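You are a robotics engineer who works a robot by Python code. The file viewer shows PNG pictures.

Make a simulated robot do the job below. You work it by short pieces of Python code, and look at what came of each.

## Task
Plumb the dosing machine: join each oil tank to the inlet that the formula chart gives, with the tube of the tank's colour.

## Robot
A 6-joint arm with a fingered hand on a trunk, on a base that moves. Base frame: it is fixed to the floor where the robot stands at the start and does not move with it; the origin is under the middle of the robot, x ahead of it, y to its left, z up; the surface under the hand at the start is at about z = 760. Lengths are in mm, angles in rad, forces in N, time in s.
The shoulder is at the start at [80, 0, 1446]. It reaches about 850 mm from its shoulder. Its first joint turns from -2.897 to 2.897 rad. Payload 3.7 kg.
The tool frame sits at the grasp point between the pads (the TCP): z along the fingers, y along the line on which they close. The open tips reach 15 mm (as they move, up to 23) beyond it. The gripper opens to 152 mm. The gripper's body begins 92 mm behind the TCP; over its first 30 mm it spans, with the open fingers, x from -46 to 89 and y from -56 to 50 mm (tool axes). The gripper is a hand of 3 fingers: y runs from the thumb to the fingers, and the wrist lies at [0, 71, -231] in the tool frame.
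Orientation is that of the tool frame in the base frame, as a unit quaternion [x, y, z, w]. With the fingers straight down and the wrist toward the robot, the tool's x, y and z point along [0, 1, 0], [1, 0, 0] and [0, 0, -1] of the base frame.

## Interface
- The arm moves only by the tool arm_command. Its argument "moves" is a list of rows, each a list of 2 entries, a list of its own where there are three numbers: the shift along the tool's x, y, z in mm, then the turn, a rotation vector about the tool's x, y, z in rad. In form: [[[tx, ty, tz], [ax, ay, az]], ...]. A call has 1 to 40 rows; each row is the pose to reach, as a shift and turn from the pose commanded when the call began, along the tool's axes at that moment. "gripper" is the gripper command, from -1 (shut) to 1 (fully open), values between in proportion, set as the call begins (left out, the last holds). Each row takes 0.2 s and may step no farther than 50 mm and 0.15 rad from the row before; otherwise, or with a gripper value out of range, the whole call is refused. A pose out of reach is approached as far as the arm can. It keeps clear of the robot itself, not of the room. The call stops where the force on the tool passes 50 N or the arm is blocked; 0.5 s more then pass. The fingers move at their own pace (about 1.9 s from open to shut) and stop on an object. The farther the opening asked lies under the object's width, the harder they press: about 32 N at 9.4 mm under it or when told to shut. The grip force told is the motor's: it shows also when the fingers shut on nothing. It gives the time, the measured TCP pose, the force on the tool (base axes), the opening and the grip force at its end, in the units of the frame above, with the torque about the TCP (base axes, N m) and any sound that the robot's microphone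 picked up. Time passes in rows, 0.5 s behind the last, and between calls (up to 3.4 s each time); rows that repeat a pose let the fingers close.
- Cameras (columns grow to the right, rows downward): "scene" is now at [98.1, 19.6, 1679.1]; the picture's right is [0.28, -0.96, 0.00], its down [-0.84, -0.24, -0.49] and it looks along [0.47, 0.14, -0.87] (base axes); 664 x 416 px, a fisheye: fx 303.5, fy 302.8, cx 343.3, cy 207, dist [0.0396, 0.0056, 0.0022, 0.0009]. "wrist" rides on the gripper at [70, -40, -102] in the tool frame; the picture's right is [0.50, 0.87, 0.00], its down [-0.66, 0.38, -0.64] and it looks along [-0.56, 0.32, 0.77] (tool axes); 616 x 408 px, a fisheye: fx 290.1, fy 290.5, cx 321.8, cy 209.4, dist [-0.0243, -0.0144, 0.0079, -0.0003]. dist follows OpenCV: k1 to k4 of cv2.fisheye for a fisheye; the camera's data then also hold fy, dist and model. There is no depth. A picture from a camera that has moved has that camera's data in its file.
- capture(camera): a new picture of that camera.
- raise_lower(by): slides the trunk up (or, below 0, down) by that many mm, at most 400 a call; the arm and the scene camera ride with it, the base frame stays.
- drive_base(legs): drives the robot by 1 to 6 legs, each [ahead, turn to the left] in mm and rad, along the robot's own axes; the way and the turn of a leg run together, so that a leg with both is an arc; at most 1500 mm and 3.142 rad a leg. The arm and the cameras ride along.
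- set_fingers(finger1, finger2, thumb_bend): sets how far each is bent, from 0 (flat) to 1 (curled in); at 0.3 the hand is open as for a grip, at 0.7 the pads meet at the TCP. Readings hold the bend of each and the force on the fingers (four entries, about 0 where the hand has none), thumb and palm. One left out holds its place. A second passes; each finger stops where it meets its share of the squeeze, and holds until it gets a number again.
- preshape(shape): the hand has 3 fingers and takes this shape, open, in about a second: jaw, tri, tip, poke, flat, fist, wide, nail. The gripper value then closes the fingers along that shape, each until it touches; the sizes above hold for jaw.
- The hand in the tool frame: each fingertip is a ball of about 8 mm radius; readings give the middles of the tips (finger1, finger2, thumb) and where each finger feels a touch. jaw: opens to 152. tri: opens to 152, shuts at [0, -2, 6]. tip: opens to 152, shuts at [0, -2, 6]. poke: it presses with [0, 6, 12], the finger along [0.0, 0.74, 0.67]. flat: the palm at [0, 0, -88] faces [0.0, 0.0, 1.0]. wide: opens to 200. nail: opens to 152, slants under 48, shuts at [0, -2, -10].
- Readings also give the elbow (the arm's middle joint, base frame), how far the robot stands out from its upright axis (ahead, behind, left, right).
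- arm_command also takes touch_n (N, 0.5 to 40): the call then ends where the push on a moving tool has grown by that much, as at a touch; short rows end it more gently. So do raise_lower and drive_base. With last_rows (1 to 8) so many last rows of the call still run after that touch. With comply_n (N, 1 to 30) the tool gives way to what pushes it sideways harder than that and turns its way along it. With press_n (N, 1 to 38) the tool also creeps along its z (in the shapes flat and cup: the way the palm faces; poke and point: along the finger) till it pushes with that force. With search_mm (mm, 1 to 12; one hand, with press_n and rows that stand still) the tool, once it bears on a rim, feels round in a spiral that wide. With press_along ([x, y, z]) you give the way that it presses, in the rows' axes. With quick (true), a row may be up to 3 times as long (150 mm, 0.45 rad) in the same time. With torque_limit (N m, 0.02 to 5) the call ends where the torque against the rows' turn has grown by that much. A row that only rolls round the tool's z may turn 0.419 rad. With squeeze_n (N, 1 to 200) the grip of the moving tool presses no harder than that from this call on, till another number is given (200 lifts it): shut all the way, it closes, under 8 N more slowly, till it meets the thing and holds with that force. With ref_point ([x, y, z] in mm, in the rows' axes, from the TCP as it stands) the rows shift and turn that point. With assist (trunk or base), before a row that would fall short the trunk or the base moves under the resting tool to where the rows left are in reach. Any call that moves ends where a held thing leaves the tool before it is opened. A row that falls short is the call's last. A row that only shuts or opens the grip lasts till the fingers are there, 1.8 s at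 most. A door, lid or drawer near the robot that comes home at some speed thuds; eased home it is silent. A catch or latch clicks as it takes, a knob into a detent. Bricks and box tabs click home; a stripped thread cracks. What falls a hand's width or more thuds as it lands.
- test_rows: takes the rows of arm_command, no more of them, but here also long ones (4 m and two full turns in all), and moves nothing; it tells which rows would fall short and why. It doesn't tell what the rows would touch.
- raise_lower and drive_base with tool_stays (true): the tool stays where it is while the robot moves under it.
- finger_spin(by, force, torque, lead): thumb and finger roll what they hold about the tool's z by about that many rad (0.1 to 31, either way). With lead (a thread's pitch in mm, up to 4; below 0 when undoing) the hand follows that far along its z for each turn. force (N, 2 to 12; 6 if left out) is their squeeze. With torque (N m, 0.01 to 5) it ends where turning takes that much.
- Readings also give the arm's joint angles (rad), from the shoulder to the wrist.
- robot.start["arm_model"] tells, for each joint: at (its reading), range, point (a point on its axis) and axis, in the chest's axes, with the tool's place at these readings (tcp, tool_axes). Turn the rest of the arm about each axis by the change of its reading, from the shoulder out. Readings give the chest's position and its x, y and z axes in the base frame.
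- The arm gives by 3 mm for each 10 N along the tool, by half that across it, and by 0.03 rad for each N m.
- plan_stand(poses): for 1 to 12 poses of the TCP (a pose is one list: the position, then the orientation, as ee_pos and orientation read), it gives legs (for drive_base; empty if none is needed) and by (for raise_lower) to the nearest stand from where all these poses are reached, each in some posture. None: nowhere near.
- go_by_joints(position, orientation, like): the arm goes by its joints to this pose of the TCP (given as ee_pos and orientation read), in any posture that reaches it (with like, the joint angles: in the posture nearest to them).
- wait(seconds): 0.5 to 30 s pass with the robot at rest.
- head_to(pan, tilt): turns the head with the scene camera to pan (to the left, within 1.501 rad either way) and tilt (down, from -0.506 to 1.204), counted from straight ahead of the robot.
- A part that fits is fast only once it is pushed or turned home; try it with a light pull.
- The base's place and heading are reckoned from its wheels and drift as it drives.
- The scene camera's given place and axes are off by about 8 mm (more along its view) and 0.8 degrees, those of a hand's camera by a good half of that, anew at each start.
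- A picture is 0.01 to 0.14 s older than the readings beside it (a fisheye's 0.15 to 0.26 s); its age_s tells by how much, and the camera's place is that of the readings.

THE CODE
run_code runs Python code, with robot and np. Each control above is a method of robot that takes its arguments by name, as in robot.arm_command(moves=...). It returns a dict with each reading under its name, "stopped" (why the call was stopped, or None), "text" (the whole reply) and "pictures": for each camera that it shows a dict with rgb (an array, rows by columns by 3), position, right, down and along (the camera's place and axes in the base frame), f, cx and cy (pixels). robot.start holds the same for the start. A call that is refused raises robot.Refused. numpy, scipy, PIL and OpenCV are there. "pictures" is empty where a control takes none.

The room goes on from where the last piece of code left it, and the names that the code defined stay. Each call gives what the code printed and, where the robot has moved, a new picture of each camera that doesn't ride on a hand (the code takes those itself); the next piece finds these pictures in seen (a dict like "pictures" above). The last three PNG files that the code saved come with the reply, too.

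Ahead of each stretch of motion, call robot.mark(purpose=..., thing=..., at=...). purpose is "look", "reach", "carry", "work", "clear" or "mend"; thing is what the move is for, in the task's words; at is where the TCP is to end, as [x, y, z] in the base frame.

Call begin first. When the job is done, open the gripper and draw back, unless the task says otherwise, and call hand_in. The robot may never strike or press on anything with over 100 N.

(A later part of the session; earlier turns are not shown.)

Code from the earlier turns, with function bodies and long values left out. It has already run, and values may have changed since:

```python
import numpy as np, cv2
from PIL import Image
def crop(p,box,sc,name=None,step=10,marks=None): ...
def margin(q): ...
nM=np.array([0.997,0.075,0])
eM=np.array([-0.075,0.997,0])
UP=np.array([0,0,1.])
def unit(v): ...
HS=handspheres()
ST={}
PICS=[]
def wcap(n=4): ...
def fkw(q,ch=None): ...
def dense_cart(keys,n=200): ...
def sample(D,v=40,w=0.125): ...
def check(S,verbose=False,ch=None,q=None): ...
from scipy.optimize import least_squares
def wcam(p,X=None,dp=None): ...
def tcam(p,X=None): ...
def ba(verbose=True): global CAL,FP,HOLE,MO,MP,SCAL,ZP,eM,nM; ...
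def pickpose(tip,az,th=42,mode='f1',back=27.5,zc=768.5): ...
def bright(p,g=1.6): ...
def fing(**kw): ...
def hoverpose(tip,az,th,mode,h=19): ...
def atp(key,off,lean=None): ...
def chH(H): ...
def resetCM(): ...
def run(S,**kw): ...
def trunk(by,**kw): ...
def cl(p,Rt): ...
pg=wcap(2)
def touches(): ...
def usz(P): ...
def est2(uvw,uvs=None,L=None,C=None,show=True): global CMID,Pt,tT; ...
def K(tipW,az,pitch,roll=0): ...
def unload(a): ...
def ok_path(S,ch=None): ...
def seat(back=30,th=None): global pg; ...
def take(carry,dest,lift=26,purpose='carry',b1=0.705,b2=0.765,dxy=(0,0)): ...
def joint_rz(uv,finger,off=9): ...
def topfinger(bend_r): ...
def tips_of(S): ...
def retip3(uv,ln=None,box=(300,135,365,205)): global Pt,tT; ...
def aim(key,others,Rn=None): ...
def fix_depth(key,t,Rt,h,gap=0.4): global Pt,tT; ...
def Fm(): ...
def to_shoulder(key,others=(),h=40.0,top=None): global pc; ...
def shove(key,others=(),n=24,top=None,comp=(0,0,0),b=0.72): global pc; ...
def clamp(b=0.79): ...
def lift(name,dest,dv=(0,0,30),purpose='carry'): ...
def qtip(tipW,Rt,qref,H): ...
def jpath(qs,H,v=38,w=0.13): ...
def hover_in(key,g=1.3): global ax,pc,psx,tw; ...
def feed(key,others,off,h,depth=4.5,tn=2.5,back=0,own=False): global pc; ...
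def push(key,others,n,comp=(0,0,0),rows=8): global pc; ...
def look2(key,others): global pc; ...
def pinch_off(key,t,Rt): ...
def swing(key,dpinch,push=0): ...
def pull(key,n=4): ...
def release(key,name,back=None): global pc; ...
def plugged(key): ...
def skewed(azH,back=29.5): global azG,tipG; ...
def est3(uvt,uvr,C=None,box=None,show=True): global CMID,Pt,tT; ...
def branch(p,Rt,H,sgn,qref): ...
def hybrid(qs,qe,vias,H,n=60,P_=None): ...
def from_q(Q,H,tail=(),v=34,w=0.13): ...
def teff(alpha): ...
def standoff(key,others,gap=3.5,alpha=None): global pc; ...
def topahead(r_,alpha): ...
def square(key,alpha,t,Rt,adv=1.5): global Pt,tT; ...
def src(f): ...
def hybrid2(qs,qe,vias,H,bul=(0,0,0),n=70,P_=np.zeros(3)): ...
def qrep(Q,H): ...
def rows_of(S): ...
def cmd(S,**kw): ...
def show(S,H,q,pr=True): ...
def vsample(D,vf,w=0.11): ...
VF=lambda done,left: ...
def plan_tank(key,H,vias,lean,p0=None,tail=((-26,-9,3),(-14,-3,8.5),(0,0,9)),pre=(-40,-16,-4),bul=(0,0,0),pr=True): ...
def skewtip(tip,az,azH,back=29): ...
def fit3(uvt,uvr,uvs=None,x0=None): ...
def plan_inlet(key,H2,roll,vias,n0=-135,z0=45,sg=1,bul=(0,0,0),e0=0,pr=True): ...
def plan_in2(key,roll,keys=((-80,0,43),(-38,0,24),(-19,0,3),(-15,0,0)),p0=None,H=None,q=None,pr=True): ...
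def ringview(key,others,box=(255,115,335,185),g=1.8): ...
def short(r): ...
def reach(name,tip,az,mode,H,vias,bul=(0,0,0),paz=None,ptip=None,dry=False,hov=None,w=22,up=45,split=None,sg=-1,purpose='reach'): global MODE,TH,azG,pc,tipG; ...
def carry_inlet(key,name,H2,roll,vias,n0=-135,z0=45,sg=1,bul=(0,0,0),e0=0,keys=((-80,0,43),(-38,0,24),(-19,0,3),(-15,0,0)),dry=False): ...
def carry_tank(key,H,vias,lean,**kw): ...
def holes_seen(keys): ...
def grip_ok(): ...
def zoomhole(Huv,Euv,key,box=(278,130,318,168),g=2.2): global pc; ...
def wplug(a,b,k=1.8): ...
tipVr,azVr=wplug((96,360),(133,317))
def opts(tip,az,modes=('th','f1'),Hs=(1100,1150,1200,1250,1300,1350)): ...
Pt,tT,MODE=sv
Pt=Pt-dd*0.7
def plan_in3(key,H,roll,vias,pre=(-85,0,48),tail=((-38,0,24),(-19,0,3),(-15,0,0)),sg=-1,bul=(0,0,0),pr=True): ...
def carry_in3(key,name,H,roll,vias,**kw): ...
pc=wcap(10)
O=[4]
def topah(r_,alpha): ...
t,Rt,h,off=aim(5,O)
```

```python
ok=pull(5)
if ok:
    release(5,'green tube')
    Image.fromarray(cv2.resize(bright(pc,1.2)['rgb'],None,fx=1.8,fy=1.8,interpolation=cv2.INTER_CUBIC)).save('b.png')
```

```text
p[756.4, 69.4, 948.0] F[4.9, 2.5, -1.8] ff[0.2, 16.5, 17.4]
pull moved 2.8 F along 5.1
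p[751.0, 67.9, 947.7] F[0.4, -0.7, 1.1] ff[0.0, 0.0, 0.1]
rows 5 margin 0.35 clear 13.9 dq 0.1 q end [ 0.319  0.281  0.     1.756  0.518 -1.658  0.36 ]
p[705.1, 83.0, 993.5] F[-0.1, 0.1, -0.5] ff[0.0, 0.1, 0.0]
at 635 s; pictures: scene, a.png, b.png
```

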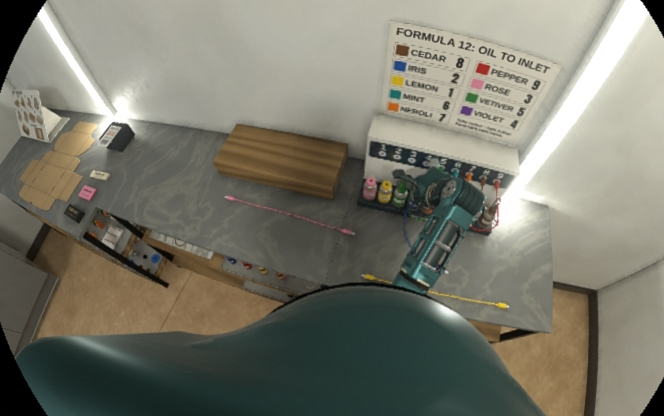

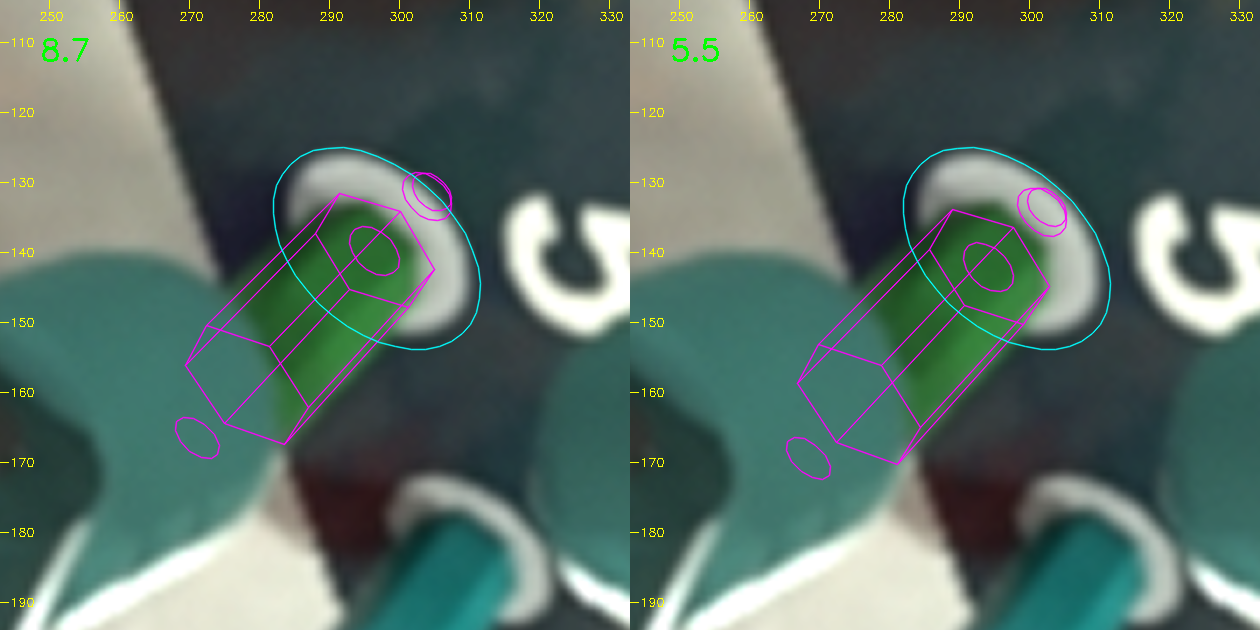

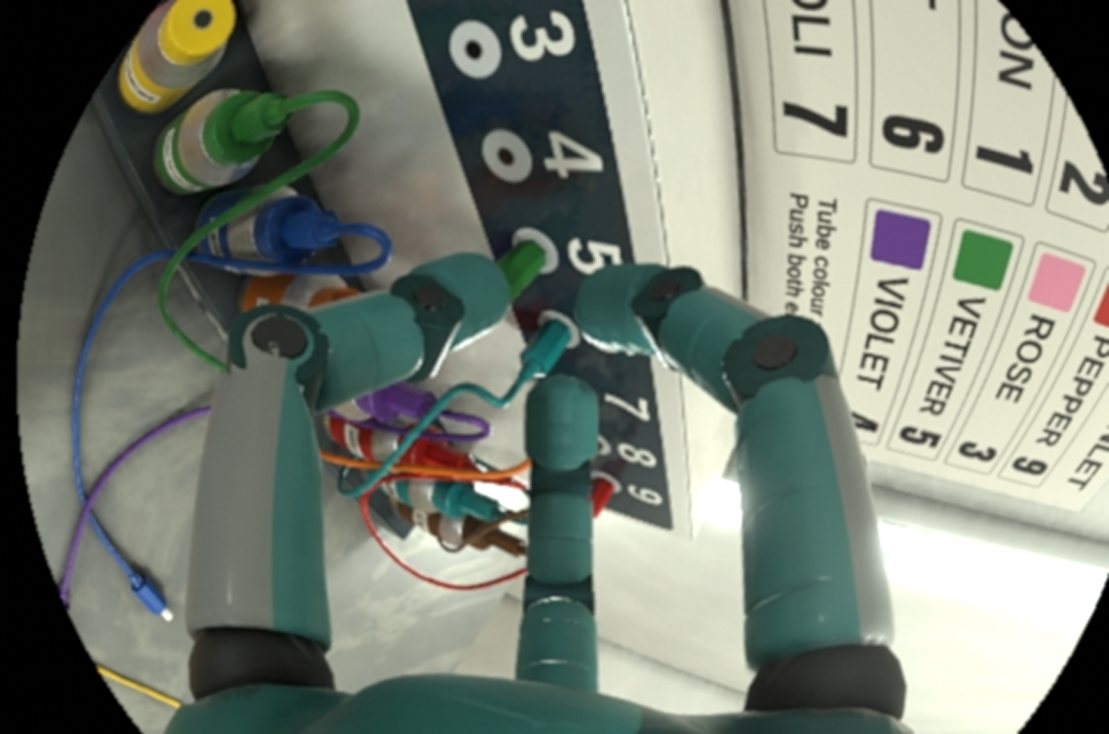

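```python
for az in (-157,-152,-147):
    tipS=skewtip(tipVr,azVr,az); opts(tipS,az,('f1',),(1250,1275,1300,1325,1350))
    pk,Rh=pickpose(tipS,az,55,'f1',30,769.8); ph,_=hoverpose(tipS,az,55,'f1'); C=HS[:,:3]@Rh.T+ph; print(np.c_[C,HS[:,3]][39:].round().tolist(),cl(ph,Rh))
# 3D of the green loop from the two wrist pictures
ca,cb=wcam(PICS[-1]),None
for i in range(len(PICS)-12,len(PICS)): print(i,PICS[i]['tp'].round())
```

```text
f1 -157 {'table': (7.5, 10), 'p_green': (34.2, 43), 'p_blue': (39.1, 43)} [(1250, 0.11, 1.11, 34), (1275, 0.18, 0.99, 34), (1300, 0.27, 0.84, 34), (1325, 0.38, 0.62, 34)] [ 0.057  0.605  0.     0.621 -0.754 -1.52  -2.626]
[[597.0, -30.0, 896.0, 20.0], [609.0, -12.0, 900.0, 20.0], [625.0, 66.0, 897.0, 42.0], [633.0, 98.0, 929.0, 42.0], [642.0, 131.0, 962.0, 50.0]] {'table': (26.5, 10), 'p_green': (28.7, 43), 'p_blue': (30.1, 43)}
f1 -152 {'table': (7.5, 10), 'p_green': (43.8, 43), 'p_blue': (52.4, 43)} [(1250, 0.04, 1.18, 44), (1275, 0.12, 1.07, 44), (1300, 0.2, 0.93, 44), (1325, 0.29, 0.75, 44), (1350, 0.4, 0.43, 44)] [ 0.032  0.644  0.     0.431 -0.787 -1.371 -2.561]
[[600.0, -20.0, 896.0, 20.0], [611.0, -2.0, 900.0, 20.0], [620.0, 78.0, 897.0, 42.0], [625.0, 110.0, 929.0, 42.0], [631.0, 144.0, 962.0, 50.0]] {'table': (26.5, 10), 'p_green': (35.3, 43), 'p_blue': (38.1, 42)}
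f1 -147 {'table': (7.5, 10), 'p_green': (54.6, 43), 'tanks': (60.8, 41)} [(1250, -0.02, 1.25, 55), (1275, 0.05, 1.14, 55), (1300, 0.13, 1.01, 55), (1325, 0.21, 0.85, 55), (1350, 0.33, 0.63, 55)] [ 0.008  0.546  0.     0.626 -0.794 -1.4   -2.673]
[[603.0, -11.0, 896.0, 20.0], [612.0, 9.0, 900.0, 20.0], [614.0, 89.0, 897.0, 42.0], [617.0, 122.0, 929.0, 42.0], [619.0, 155.0, 962.0, 50.0]] {'table': (26.5, 10), 'p_green': (44.2, 43), 'p_blue': (46.5, 42)}
204 [580. 153. 802.]
205 [560. 142. 780.]
206 [560. 142. 782.]
207 [565. 141. 813.]
208 [733.  68. 947.]
209 [733.  68. 947.]
210 [741.  66. 944.]
211 [747.  69. 942.]
212 [750.  70. 945.]
213 [754.  69. 947.]
214 [759.  70. 947.]
215 [705.  83. 994.]
at 635 s; pictures: none, as the robot has not moved
```

```python
tipS=skewtip(tipVr,azVr,-153); ph,Rh=hoverpose(tipS,-153,55,'f1'); H0=ST['ch'][2]
VV=[(600,60,985)]
Q=hybrid2(ST['q'].copy(),branch(ph+[0,0,H0-1312],Rh,H0,-1,None),VV,H0,n=100); print(qrep(Q,H0))
S=from_q(Q,H0,(),v=40,w=0.13); resetCM(); print(len(S),np.linalg.norm(rows_of(S)[-1][1])); r=robot.test_rows(moves=rows_of(S)); print(r['text'][:300])
if r['text'].startswith('every'):
    reach('violet tube',tipS,-153,'f1',1312,VV,paz=azVr,ptip=tipVr,split=50)
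```

```text
(np.float64(3.88), np.float64(0.23), np.float64(60.0))
32 3.3876314265574994
every row is in reach
fingertips at the last pose, as now bent (base frame): [[498.0, 3.0, 881.0], [507.0, 29.0, 861.0], [524.0, -8.0, 866.0]]
turn,margin,clear (np.float64(3.88), np.float64(0.23), np.float64(60.0)) pick {'table': (7.5, 10), 'p_green': (41.7, 43), 'p_blue': (49.7, 43)} drop 76
rows 33 margin 0.23 clear 61.3 dq 0.13 q end [ 0.053  0.392  0.     1.224 -0.768 -1.584 -2.775]
p[585.6, 53.4, 979.5] F[-0.3, -0.1, 0.6] ff[0.1, 0.1, 0.0]
p[508.0, 9.2, 875.1] F[0.1, -0.2, 0.1] ff[0.1, 0.0, 0.0]
p[508.1, 10.3, 800.0] F[0.7, -0.4, 0.1] ff[0.0, 0.1, 0.0]
plug [462.8   7.8 766.5] az -161.2 moved [-1.3  2.6]
at 644 s; pictures: scene, a.png
```

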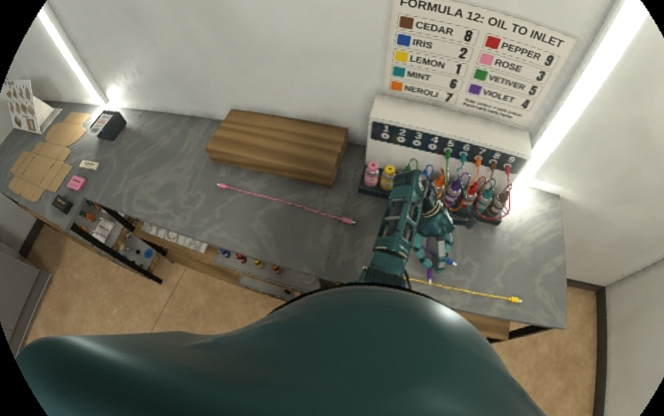

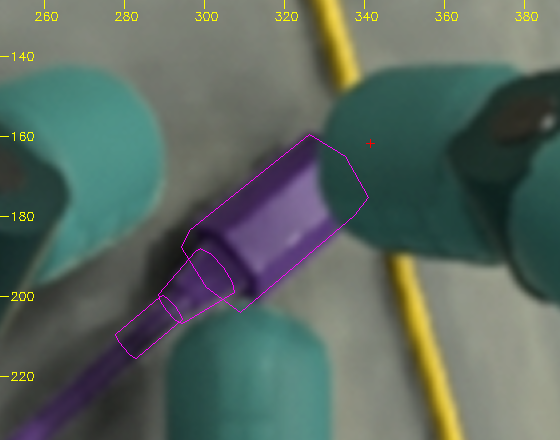

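```python
skewed(-158.5)
W=seat(back=29.8)
Image.fromarray(crop(bright(pg,1.3),(220,110,380,250),5)).save('a.png')
```

```text
{'table': (7.7, 10), 'p_green': (33.6, 43), 'p_blue': (37.3, 43)}
p[490.4, 16.1, 781.6] F[-0.2, 0.3, 0.2] ff[0.0, 0.1, 0.3]
down err [ 0.7 -0.8 -0.3]
2 touch u,s,z [-6.1  1.  10.1] | 11.9 world [ -4.7  -0.8 -10.9]
tipsW [[484.5, 31.4, 769.3], [496.8, 0.3, 770.8]] dist 33.5
in plug frame [[28.9, -15.4, 2.9], [28.9, 18.1, 4.3]]
at 647 s; pictures: scene, a.png
```

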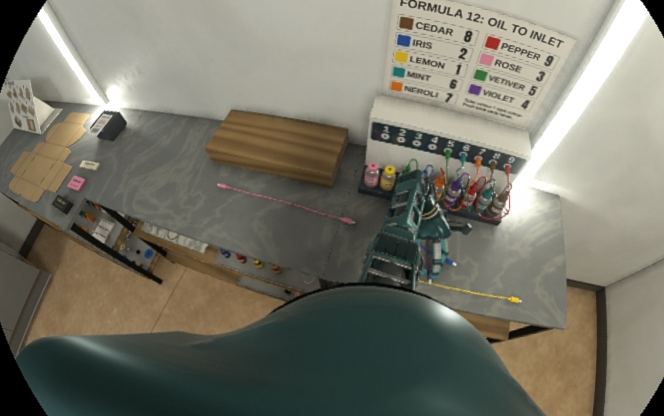

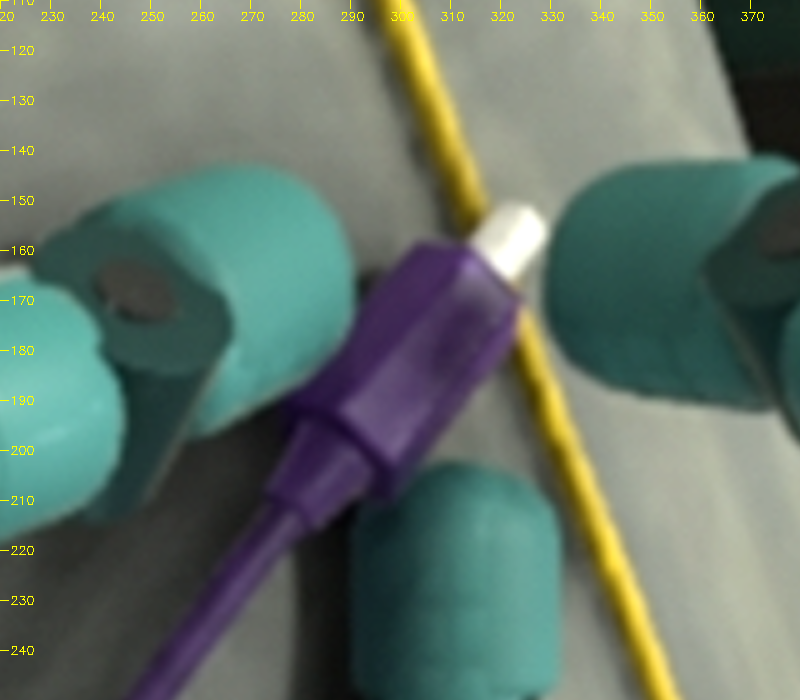

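```python
clamp()
```

```text
p[490.3, 14.8, 781.3] F[0.6, 0.3, 1.5] ff[0.0, 15.8, 16.6]
1 touch u,s,z [-2.5 -3.7  5.5] | 7.0 world [-1.5 -4.6 -5.2]
2 touch u,s,z [-1.2  5.3 -1.1] | 5.6 world [-0.4  5.5 -0.4]
tipsW [[487.2, 25.1, 774.9], [492.4, 3.9, 772.5]] dist 21.9
[[20.4, 11.8, 6.0], [-10.5, 5.5, 3.9], [-0.1, -13.4, 7.6]] [0.62, 0.69, 0.68]
at 648 s; pictures: scene, a.png
```

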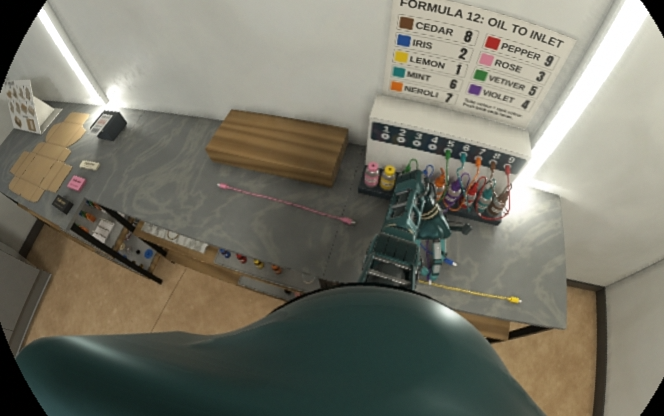

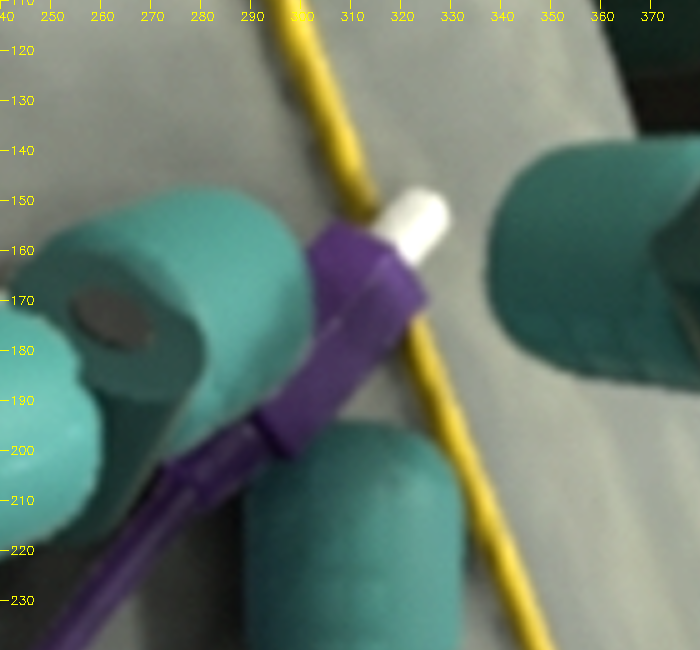

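```python
lift('violet tube',HOLE[4]-nM*30,dv=(10,3,32))
box=np.array((262,140,345,228)); crop(bright(pc,1.3),box,11,'b.png',5)
```

```text
p[500.5, 18.7, 813.3] F[0.4, 0.1, 0.2] ff[0.1, 15.5, 15.1]
1 touch u,s,z [-3.8 -2.9  6.5] | 8.1 world [-1.9 -3.9 -6.8]
2 touch u,s,z [-2.1  4.8 -0.2] | 5.2 world [-0.5  4.9 -1.6]
[[20.4, 11.8, 6.0], [-10.5, 5.5, 3.9], [0.2, -11.1, 6.4]]
at 650 s; pictures: scene, a.png, b.png
```

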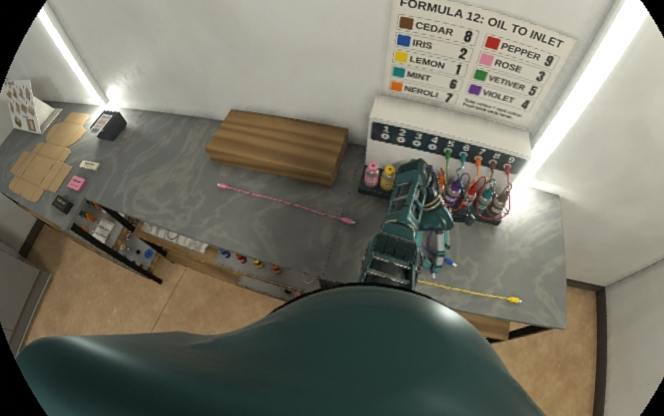

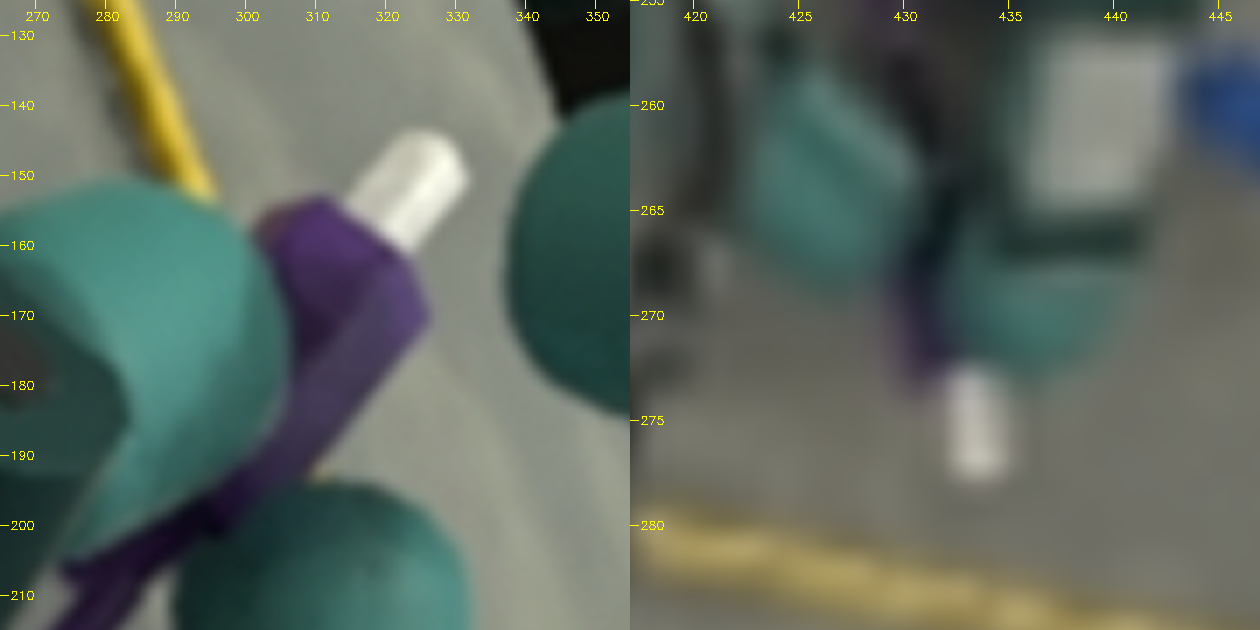

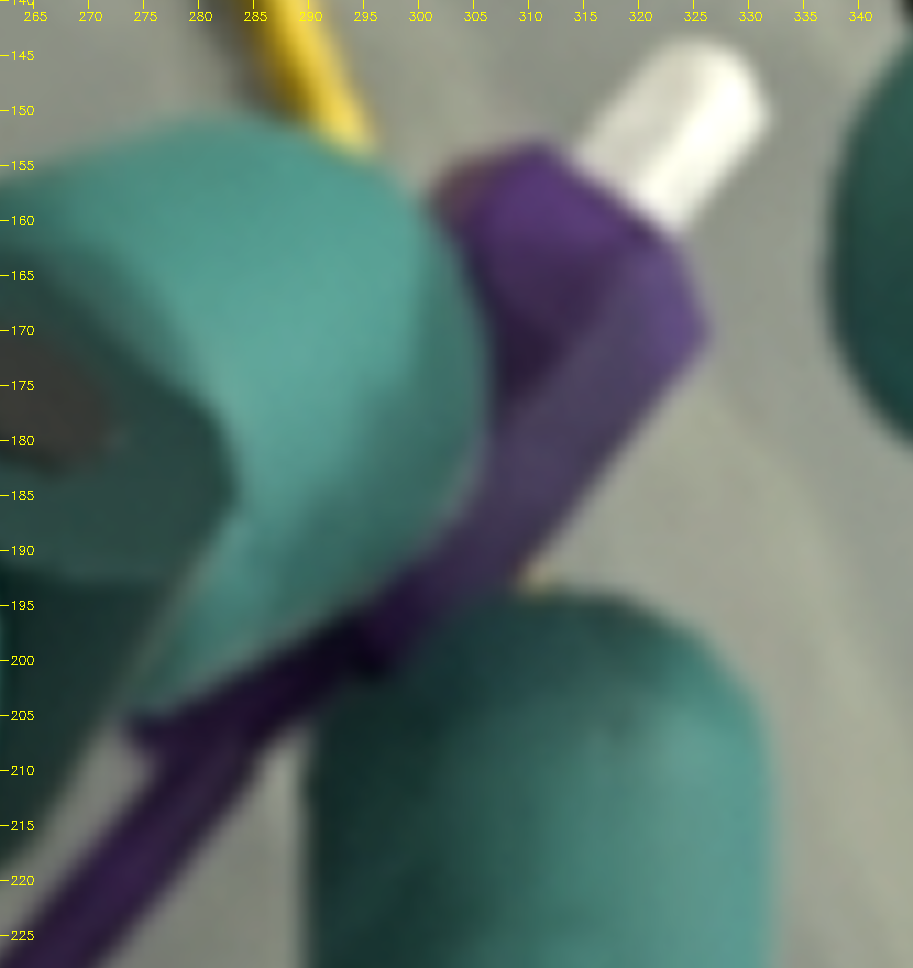

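```python
est2((324.3,151.0),(433.5,276.4),show=False); print(usz(Pt))
est3((324.3,151.0),(278.0,209.5)); tt=ST['r']['touch']; print([np.round((Pt-np.array(tt[k]))@tT,1) for k in (1,2)])
```

```text
L plane 157.5 L tri 156.4 res [-0.  -0.7 -0.1 -0.1] | tip [ 7.7  0.8 34.2] C [-8.8  1.1  8.3] alpha 32.4 side -0.6 ahead 30.7
[ 7.7  0.8 34.2]
tip [ 8.1  0.  32.6] C [-8.8  1.1  8.3] alpha 37.4 side -0.4 ahead 29.6 L 155.0 res [ 0.2  0.1  0.6  0.4 -1.4  1.4 -0. ]
[np.float64(28.8), np.float64(30.4)]
at 650 s; pictures: a.png
```

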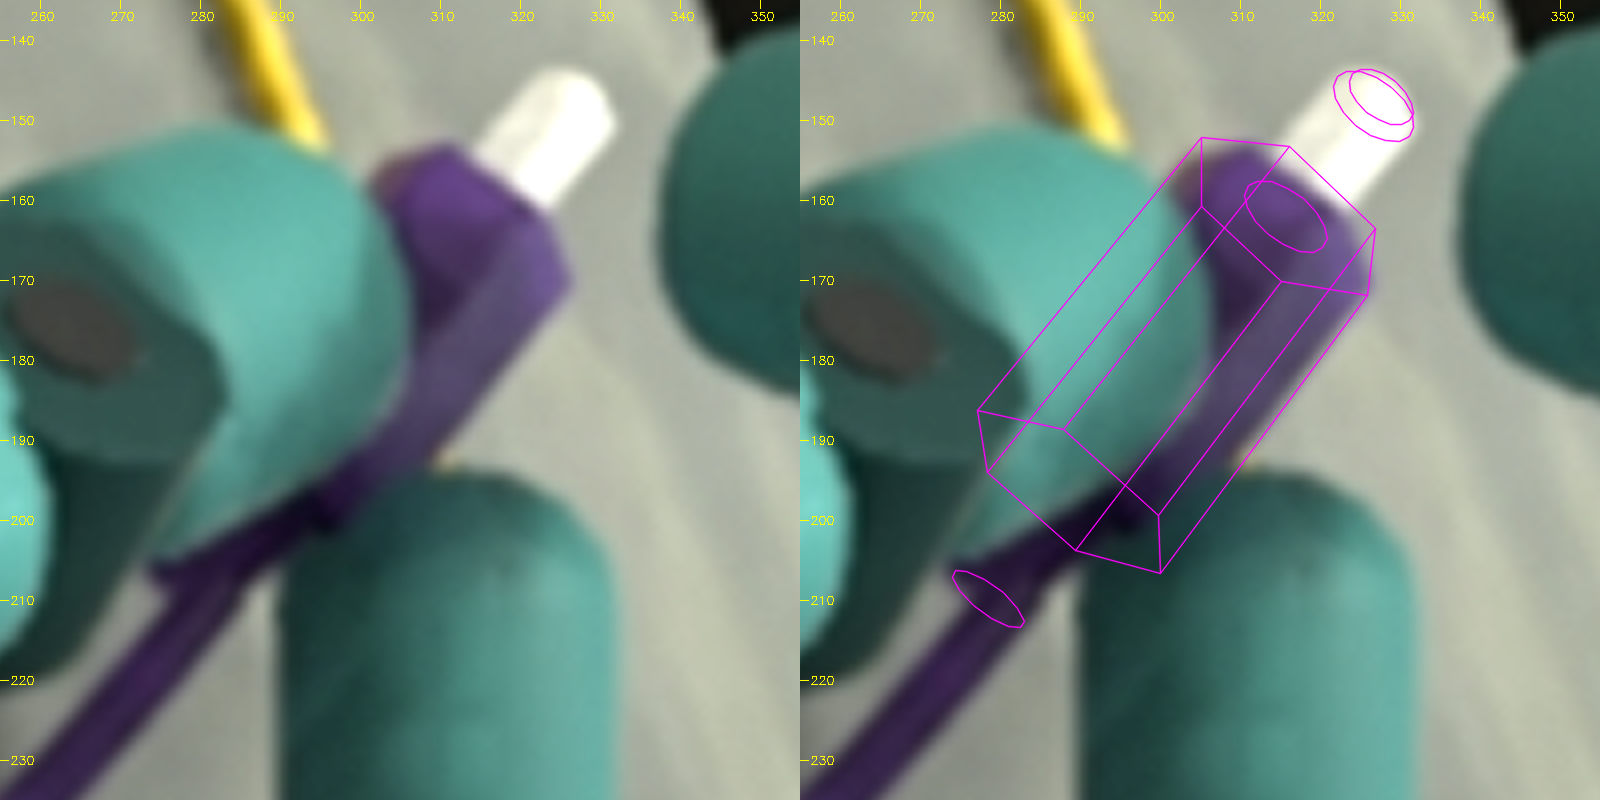

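```python
dd=unit(Pt-tcam(pc)['position']); Pt=Pt+dd*0.5
p2=wcap(4); box=np.array((262,135,345,223)); Image.fromarray(np.hstack([crop(bright(pc,1.3),box,8),crop(bright(p2,1.3),box,8)])).save('a.png')
ROLL=18; VI=[(545,25,925),(625,70,970)]
S=plan_in3(4,1390,ROLL,VI)
resetCM(); print(np.linalg.norm(rows_of(S)[-1][1]))
```

```text
(np.float64(3.38), np.float64(-0.52), np.float64(62.0))
rows 42 margin -0.55 clear 17.2 dq 0.25 q end [ 0.169  0.327  0.     1.56   0.382 -1.501  0.557]
[472.   8. 881.] -161 -2 | [476.   8. 883.] -164 -2 | [479.   9. 885.] -168 -1 | [484.   9. 888.] -173 0 | [490.  10. 891.] -179 2 | [496.  11. 895.] 174 4 | [502.  13. 899.] 168 6 | [509.  14. 903.] 161 7 | [516.  16. 908.] 154 9 | [522.  18. 912.] 147 10 | [529.  20. 916.] 140 12 | [536.  22. 920.] 134 13 | [543.  24. 924.] 127 14 | [550.  27. 928.] 120 16 | [558.  30. 933.] 114 17 | [565.  34. 938.] 107 19 | [572.  38. 942.] 101 21 | [580.  42. 947.] 95 23 | [588.  47. 952.] 89 26 | [596.  52. 957.] 83 29 | [605.  58. 962.] 77 32 | [613.  63. 966.] 71 35 | [622.  69. 969.] 65 38 | [632.  74. 972.] 58 41 | [642.  79. 975.] 51 44 | [652.  84. 977.] 43 47 | [662.  90. 979.] 35 49 | [672.  95. 981.] 27 51 | [683. 101. 983.] 18 53 | [690. 103. 983.] 12 50 | [694. 103. 984.] 10 43 | [698. 103. 985.] 8 36 | [703. 103. 985.] 7 30 | [707. 103. 984.] 6 23 | [712. 104. 983.] 5 16 | [718. 104. 979.] 5 9 | [726. 106. 971.] 5 2 | [735. 107. 959.] 5 0 | [743. 108. 949.] 5 0 | [749. 108. 943.] 5 0 | [754. 109. 938.] 5 0 | [758. 109. 935.] 5 0 | 
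{'p_green': (17.2, 10), 'p_blue': (18.1, 10), 'p_5': (27.5, 5)}
Traceback (most recent call last):
  File "code326", line 5, in <module>
    resetCM(); print(np.linalg.norm(rows_of(S)[-1][1]))
                                    ~~~~~~~^^^
  File "code217", line 3, in rows_of
    for p,Rt in S:
                ^
TypeError: 'NoneType' object is not iterable
at 650 s; pictures: a.png
```

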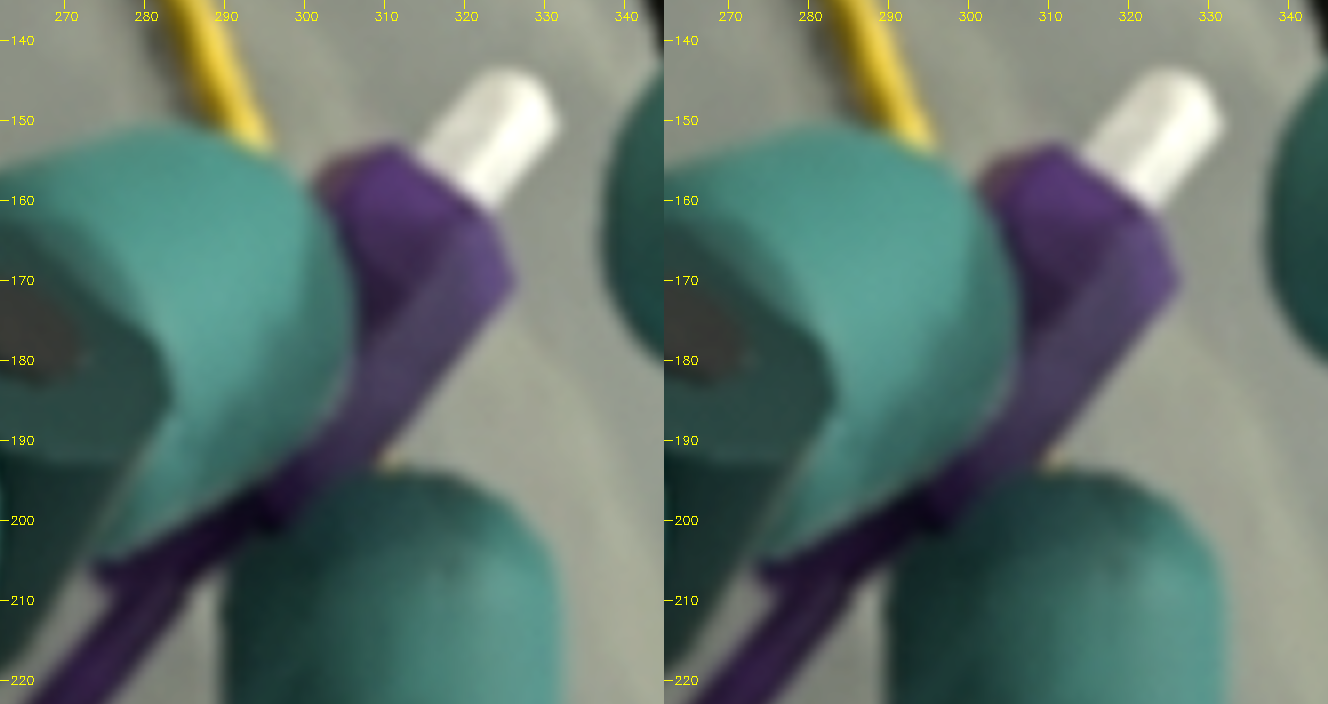

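```python
def plan_keys(keys,H,q=None,p0=None,pr=True,w=0.125):
    dz=H-ST['ch'][2]; p0=p0 or (ST['p']+[0,0,dz],ST['R']); S=vsample(dense_cart([p0]+keys,300),VF,w=w); q=ST['q'] if q is None else q
    ok=check(S,pr,ch=chH(H),q=q); return S,ok
def vkeys(pit=8):
    return [K((520,20,905),160,pit*.6,0),K((575,50,935),115,pit,5),K((630,85,965),62,pit,12),atp(4,(-90,0,48),ROLL),atp(4,(-38,0,24),ROLL),atp(4,(-19,0,3),ROLL),atp(4,(-15,0,0),ROLL)]
for Ht in (1390,1420):
    for pit in (0,10,20): print(Ht,pit,end=' '); S,ok=plan_keys(vkeys(pit),Ht,pr=False)
S,ok=plan_keys(vkeys(10),1410)
```

```text
1390 0 row 4 out of reach
1390 10 row 6 out of reach
1390 20 rows 39 margin -0.46 clear 17.2 dq 0.2 q end [ 0.169  0.327  0.     1.56   0.382 -1.501  0.557]
1420 0 row 3 out of reach
1420 10 row 5 out of reach
1420 20 row 8 out of reach
0 [503.  18. 910.] [ 0.077  0.608  0.     0.802 -0.741 -1.678 -2.703] 0.3 82
1 [507.  16. 910.] [ 0.097  0.641  0.     0.75  -0.725 -1.675 -2.658] 0.33 80
2 [511.  15. 911.] [ 0.119  0.682  0.     0.683 -0.706 -1.669 -2.602] 0.34 77
3 [516.  13. 912.] [ 0.145  0.737  0.     0.589 -0.681 -1.655 -2.53 ] 0.35 76
4 [522.  12. 913.] [ 0.175  0.822  0.     0.431 -0.651 -1.618 -2.427] 0.39 73
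row 5 out of reach
at 650 s; pictures: none, as the robot has not moved
```

```python
H1=ST['ch'][2]; H2=1400; dz=H2-H1
def vkeys(pit,z=835):
    pC,RC=atp(4,(-125,-10,48),ROLL)
    return [K((490,25,z-15),160,pit*.6,0),K((520,55,z+5),115,pit,5),K((585,80,z+35),62,pit,12),(pC-[0,0,dz],RC)]
for pit in (0,10,20,30): print(pit,end=' '); S,ok=plan_keys(vkeys(pit),H1,pr=False)
S,ok=plan_keys(vkeys(10),H1)
```

```text
0 row 6 out of reach
10 rows 34 margin -0.48 clear 39.5 dq 0.2 q end [ 0.271  0.07   0.     2.073  0.427 -1.772  0.573]
20 rows 34 margin -0.55 clear 40.8 dq 0.21 q end [ 0.271  0.07   0.     2.073  0.427 -1.772  0.573]
30 rows 35 margin -0.61 clear 40.9 dq 0.22 q end [ 0.271  0.07   0.     2.073  0.427 -1.772  0.573]
0 [501.  18. 815.] [ 0.075  0.595  0.     0.83  -0.743 -1.689 -2.715] 0.29 40
1 [503.  17. 816.] [ 0.091  0.61   0.     0.815 -0.731 -1.699 -2.687] 0.31 40
2 [504.  17. 818.] [ 0.108  0.627  0.     0.798 -0.717 -1.71  -2.656] 0.3 40
3 [505.  16. 819.] [ 0.126  0.645  0.     0.78  -0.702 -1.722 -2.621] 0.28 40
4 [506.  16. 821.] [ 0.146  0.664  0.     0.761 -0.684 -1.736 -2.581] 0.27 40
5 [508.  15. 824.] [ 0.169  0.685  0.     0.739 -0.664 -1.752 -2.535] 0.25 41
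6 [510.  15. 826.] [ 0.193  0.708  0.     0.715 -0.642 -1.77  -2.482] 0.24 43
7 [512.  15. 829.] [ 0.22   0.733  0.     0.687 -0.616 -1.791 -2.42 ] 0.22 46
8 [514.  14. 832.] [ 0.25   0.76   0.     0.653 -0.587 -1.815 -2.345] 0.19 49
9 [517.  14. 836.] [ 0.282  0.792  0.     0.611 -0.554 -1.842 -2.257] 0.17 53
10 [520.  15. 840.] [ 0.311  0.822  0.     0.565 -0.52  -1.869 -2.163] 0.14 58
11 [522.  16. 843.] [ 0.338  0.842  0.     0.539 -0.487 -1.904 -2.069] 0.1 63
12 [524.  19. 846.] [ 0.361  0.85   0.     0.537 -0.454 -1.95  -1.977] 0.06 67
13 [525.  21. 849.] [ 0.383  0.845  0.     0.561 -0.419 -2.007 -1.886] -0.0 72
14 [528.  24. 853.] [ 0.405  0.831  0.     0.604 -0.382 -2.072 -1.794] -0.06 78
15 [530.  27. 856.] [ 0.425  0.811  0.     0.661 -0.34  -2.14  -1.699] -0.13 84
16 [533.  30. 860.] [ 0.446  0.789  0.     0.725 -0.289 -2.209 -1.597] -0.2 88
17 [537.  33. 864.] [ 0.467  0.775  0.     0.766 -0.228 -2.267 -1.484] -0.26 91
18 [542.  36. 867.] [ 0.487  0.767  0.     0.792 -0.156 -2.318 -1.361] -0.31 95
19 [547.  38. 871.] [ 0.506  0.757  0.     0.82  -0.072 -2.365 -1.228] -0.36 98
20 [552.  41. 875.] [ 0.525  0.742  0.     0.856  0.025 -2.408 -1.082] -0.4 101
21 [557.  44. 879.] [ 0.543  0.721  0.     0.904  0.136 -2.446 -0.922] -0.44 104
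22 [563.  47. 882.] [ 0.559  0.693  0.     0.966  0.264 -2.476 -0.744] -0.47 107
23 [569.  51. 886.] [ 0.573  0.656  0.     1.048  0.404 -2.492 -0.551] -0.48 109
24 [576.  55. 890.] [ 0.583  0.607  0.     1.155  0.549 -2.489 -0.35 ] -0.48 108
25 [582.  60. 893.] [ 0.587  0.545  0.     1.29   0.67  -2.463 -0.161] -0.46 104
26 [588.  64. 896.] [ 0.584  0.48   0.     1.431  0.749 -2.416  0.   ] -0.41 99
27 [593.  69. 899.] [ 0.571  0.414  0.     1.568  0.787 -2.354  0.13 ] -0.35 95
28 [597.  73. 901.] [ 0.549  0.349  0.     1.694  0.786 -2.279  0.234] -0.27 91
29 [602.  77. 903.] [ 0.516  0.285  0.     1.807  0.755 -2.194  0.317] -0.19 87
30 [606.  81. 905.] [ 0.47   0.223  0.     1.904  0.696 -2.098  0.387] -0.09 83
31 [610.  85. 907.] [ 0.411  0.164  0.     1.984  0.616 -1.99   0.452] 0.02 80
32 [614.  89. 908.] [ 0.339  0.11   0.     2.042  0.518 -1.873  0.516] 0.13 77
33 [618.  92. 909.] [ 0.271  0.07   0.     2.073  0.427 -1.772  0.573] 0.24 75
rows 34 margin -0.48 clear 39.5 dq 0.2 q end [ 0.271  0.07   0.     2.073  0.427 -1.772  0.573]
at 650 s; pictures: none, as the robot has not moved
```

```python
def jq(qs,qC,bul,n=80): return [qs+(qC-qs)*k+np.array(bul)*4*k*(1-k) for k in np.linspace(0,1,n)]
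def plan_j(key,H,roll,bul,pre=(-85,0,48),tail=((-38,0,24),(-19,0,3),(-15,0,0)),sg=-1,pr=True):
    qs=ST['q'].copy(); pC,RC=atp(key,pre,roll); qC=branch(pC,RC,H,sg,None); Q=jq(qs,qC,bul); print(qrep(Q,H),qC)
    D=[fkw(q,chH(H)) for q in Q]; D+=dense_cart([D[-1]]+[atp(key,o,roll) for o in tail],60)[1:]
    S=vsample(D,VF,w=0.13); ok=show(S,H,qs,pr); return S if ok else None
S=plan_j(4,1390,ROLL,[0,0,0,0,0,0,0])
```

```text
(np.float64(3.68), np.float64(0.25), np.float64(13.0)) [ 0.208  0.18   0.     1.969  0.403 -1.756  0.624]
rows 36 margin 0.25 clear 13.0 dq 0.13 q end [ 0.169  0.327  0.     1.56   0.382 -1.501  0.557]
[472.  15. 872.] -161 0 | [476.  27. 861.] -165 5 | [483.  42. 849.] -170 10 | [492.  57. 839.] -176 15 | [502.  71. 830.] 179 20 | [514.  85. 824.] 172 24 | [528.  98. 819.] 166 28 | [542. 110. 816.] 158 32 | [557. 122. 815.] 150 35 | [573. 132. 816.] 142 38 | [589. 141. 819.] 133 39 | [605. 148. 823.] 123 40 | [621. 154. 829.] 114 40 | [636. 159. 837.] 104 39 | [650. 161. 846.] 96 37 | [664. 163. 856.] 87 34 | [676. 163. 867.] 79 31 | [687. 161. 879.] 72 28 | [696. 158. 890.] 65 25 | [704. 154. 902.] 59 21 | [709. 149. 914.] 53 17 | [714. 144. 926.] 47 14 | [716. 137. 936.] 41 11 | [716. 131. 946.] 35 7 | [715. 124. 956.] 29 5 | [711. 118. 964.] 24 3 | [706. 113. 971.] 18 1 | [699. 108. 977.] 12 0 | [691. 104. 982.] 7 0 | [705. 105. 977.] 5 0 | [723. 106. 967.] 5 0 | [736. 107. 958.] 5 0 | [744. 108. 949.] 5 0 | [750. 108. 942.] 5 0 | [754. 109. 938.] 5 0 | [758. 109. 935.] 5 0 |
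at 650 s; pictures: none, as the robot has not moved
```

```python
def fitbul(qs,qC,H,targets):
    def f(x):
        b=np.array([x[0],x[1],0,x[2],x[3],x[4],0]); r=[]
        for k,P in targets:
            q=qs+(qC-qs)*k+b*4*k*(1-k); p,Rt=fkw(q,chH(H)); r+=list((p+Rt@Pt-P)/10)
        for k in np.linspace(.1,.9,9):
            q=qs+(qC-qs)*k+b*4*k*(1-k); r.append(40*max(0,0.15-margin(q))); r.append(30*max(0,0.55-q[3]))
        return np.r_[r,x[3]*3,x[4]*2]
    x=least_squares(f,np.zeros(5)).x; return [x[0],x[1],0,x[2],x[3],x[4],0]
pC,RC=atp(4,(-85,0,48),ROLL); qC=branch(pC,RC,1390,-1,None)
bul=fitbul(ST['q'],qC,1390,[(.25,(495,50,885)),(.5,(560,90,915)),(.75,(635,105,955))]); print(np.round(bul,2))
S=plan_j(4,1390,ROLL,bul)
if S: resetCM(); print(np.linalg.norm(rows_of(S)[-1][1]), max(np.linalg.norm(np.array(a[1])-b[1]) for a,b in zip(rows_of(S)[:-1],rows_of(S)[1:])))
```

```text
[-0.44 -0.33  0.    0.44 -1.   -0.14  0.  ]
(np.float64(4.52), np.float64(0.15), np.float64(76.0)) [ 0.208  0.18   0.     1.969  0.403 -1.756  0.624]
rows 44 margin 0.15 clear 17.2 dq 0.11 q end [ 0.169  0.327  0.     1.56   0.382 -1.501  0.557]
[470.  10. 878.] -159 -1 | [471.  13. 877.] -159 0 | [472.  17. 875.] -160 2 | [473.  21. 874.] -161 4 | [474.  25. 872.] -161 7 | [477.  30. 871.] -162 11 | [480.  36. 870.] -162 17 | [484.  41. 869.] -162 22 | [489.  45. 869.] -162 28 | [494.  50. 870.] -161 35 | [501.  54. 872.] -160 41 | [508.  58. 875.] -159 48 | [515.  63. 879.] -158 55 | [523.  67. 883.] -157 62 | [531.  71. 889.] -155 69 | [540.  75. 895.] -153 76 | [548.  79. 901.] -149 83 | [557.  83. 908.] -86 89 | [565.  87. 915.] 21 83 | [574.  90. 922.] 25 76 | [582.  94. 929.] 27 70 | [589.  96. 935.] 28 63 | [597.  99. 941.] 28 57 | [604. 100. 946.] 29 50 | [611. 102. 950.] 28 44 | [618.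 103. 954.] 28 39 | [625. 103. 957.] 27 33 | [632. 104. 959.] 26 28 | [638. 104. 961.] 25 23 | [644. 104. 963.] 23 19 | [651. 104. 964.] 21 15 | [657. 104. 966.] 19 11 | [663. 103. 968.] 17 8 | [669. 103. 970.] 14 5 | [675. 103. 973.] 11 3 | [680. 103. 976.] 9 2 | [686. 103. 981.] 6 0 | [704. 105. 977.] 5 0 | [723. 106. 967.] 5 0 | [736. 107. 958.] 5 0 | [744. 108. 949.] 5 0 | [749. 108. 943.] 5 0 | [754. 109. 938.] 5 0 | [758. 109. 935.] 5 0 | 
3.437034008865784 0.20866726072865371
at 650 s; pictures: none, as the robot has not moved
```

```python
def fitbul(qs,qC,H,targets,w4=60):
    def f(x):
        b=np.array([x[0],x[1],0,x[2],x[3],x[4],0]); r=[]
        for k,P in targets:
            q=qs+(qC-qs)*k+b*4*k*(1-k); p,Rt=fkw(q,chH(H)); r+=list((p+Rt@Pt-P)/10)
        for k in np.linspace(.1,.9,9):
            q=qs+(qC-qs)*k+b*4*k*(1-k); r.append(40*max(0,0.15-margin(q))); r.append(30*max(0,0.55-q[3]))
        return np.r_[r,x[3]*w4,x[4]*2]
    x=least_squares(f,np.zeros(5)).x; return [x[0],x[1],0,x[2],x[3],x[4],0]
bul=fitbul(ST['q'],qC,1390,[(.25,(490,60,875)),(.5,(565,110,890)),(.75,(645,115,935))]); print(np.round(bul,2))
S=plan_j(4,1390,ROLL,bul)
if S: resetCM(); print(np.linalg.norm(rows_of(S)[-1][1]), max(np.linalg.norm(np.array(a[1])-b[1]) for a,b in zip(rows_of(S)[:-1],rows_of(S)[1:])))
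```

```text
[ 0.14 -0.28  0.    0.5  -0.01 -0.15  0.  ]
(np.float64(3.72), np.float64(0.13), np.float64(76.0)) [ 0.208  0.18   0.     1.969  0.403 -1.756  0.624]
rows 37 margin 0.13 clear 17.2 dq 0.14 q end [ 0.169  0.327  0.     1.56   0.382 -1.501  0.557]
[467.  12. 872.] -161 0 | [465.  18. 864.] -165 3 | [464.  27. 853.] -170 8 | [464.  36. 843.] -175 13 | [466.  45. 835.] 179 17 | [469.  54. 829.] 173 22 | [474.  63. 824.] 167 26 | [480.  71. 821.] 160 30 | [488.  79. 820.] 153 34 | [497.  86. 822.] 145 37 | [506.  92. 825.] 136 39 | [517.  97. 829.] 127 41 | [527. 102. 836.] 117 42 | [538. 105. 844.] 108 42 | [550. 108. 854.] 98 41 | [561. 109. 865.] 89 39 | [572. 110. 877.] 81 36 | [583. 109. 890.] 73 33 | [593. 108. 903.] 66 30 | [603. 107. 916.] 59 26 | [613. 105. 929.] 53 22 | [622. 102. 941.] 47 18 | [630.  99. 952.] 42 14 | [639.  97. 962.] 37 10 | [647.  95. 970.] 31 7 | [655.  93. 976.] 26 4 | [663.  93. 981.] 21 2 | [671.  94. 984.] 16 0 | [678.  97. 984.] 11 0 | [686. 102. 983.] 6 0 | [707. 105. 976.] 5 0 | [724. 106. 966.] 5 0 | [737. 107. 957.] 5 0 | [744. 108. 949.] 5 0 | [750. 108. 942.] 5 0 | [754. 109. 938.] 5 0 | [758. 109. 935.] 5 0 | 
3.437034008865784 0.18371199117096304
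at 650 s; pictures: none, as the robot has not moved
```

```python
robot.mark(purpose='carry',thing='violet tube to inlet 4',at=S[-1][0].round().tolist())
trunk(1390-ST['ch'][2]); H=ST['ch'][2]
qC=branch(pC,RC,H,-1,None); Q=jq(ST['q'].copy(),qC,bul); D=[fkw(q,chH(H)) for q in Q]; D+=dense_cart([D[-1]]+[atp(4,o,ROLL) for o in ((-38,0,24),(-19,0,3),(-15,0,0))],60)[1:]
S1=sample(D[:41],32,0.125); S2=vsample(D[40:],VF,w=0.125)
if check(S1+S2):
    r=run(S1); touches()
    if not r['stopped'] and np.linalg.norm(ST['p']-S1[-1][0])<12:
        r=run(S2); touches(); print(ST['q'],ST['tips'].tolist()); hover_in(4,1.1)
    else: print(r['text'][:300])
```

```text
p[501.7, 17.1, 889.0] F[0.8, 0.3, 1.2] ff[0.0, 15.4, 15.1]
rows 40 margin 0.13 clear 17.2 dq 0.13 q end [ 0.17   0.323  0.     1.573  0.382 -1.509  0.56 ]
p[565.1, 94.7, 910.1] F[0.0, -0.8, -0.1] ff[0.0, 15.2, 15.0]
1 touch u,s,z [-3.5 -3.8  7.9] | 9.4 world [ 2.5 -1.6 -8.9]
2 touch u,s,z [-1.   4.7  2.8] | 5.6 world [5.5 0.9 0.5]
p[725.6, 111.3, 946.6] F[-0.1, -0.2, 0.1] ff[0.0, 15.3, 14.8]
1 touch u,s,z [-3.5 -3.2  8.5] | 9.7 world [ 4.6  0.9 -8.5]
2 touch u,s,z [-2.1  5.1  1.5] | 5.8 world [ 0.4 -5.7 -0.8]
[ 0.168  0.323  0.     1.576  0.38  -1.515  0.56 ] [[20.4, 11.8, 6.0], [-10.5, 5.5, 3.9], [-0.2, -10.6, 4.7]]
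tip-hole n,e,z [-15.4   0.9  -0.8] axis n,e,z [ 1.  0. -0.]
at 660 s; pictures: scene, a.png, b.png
```

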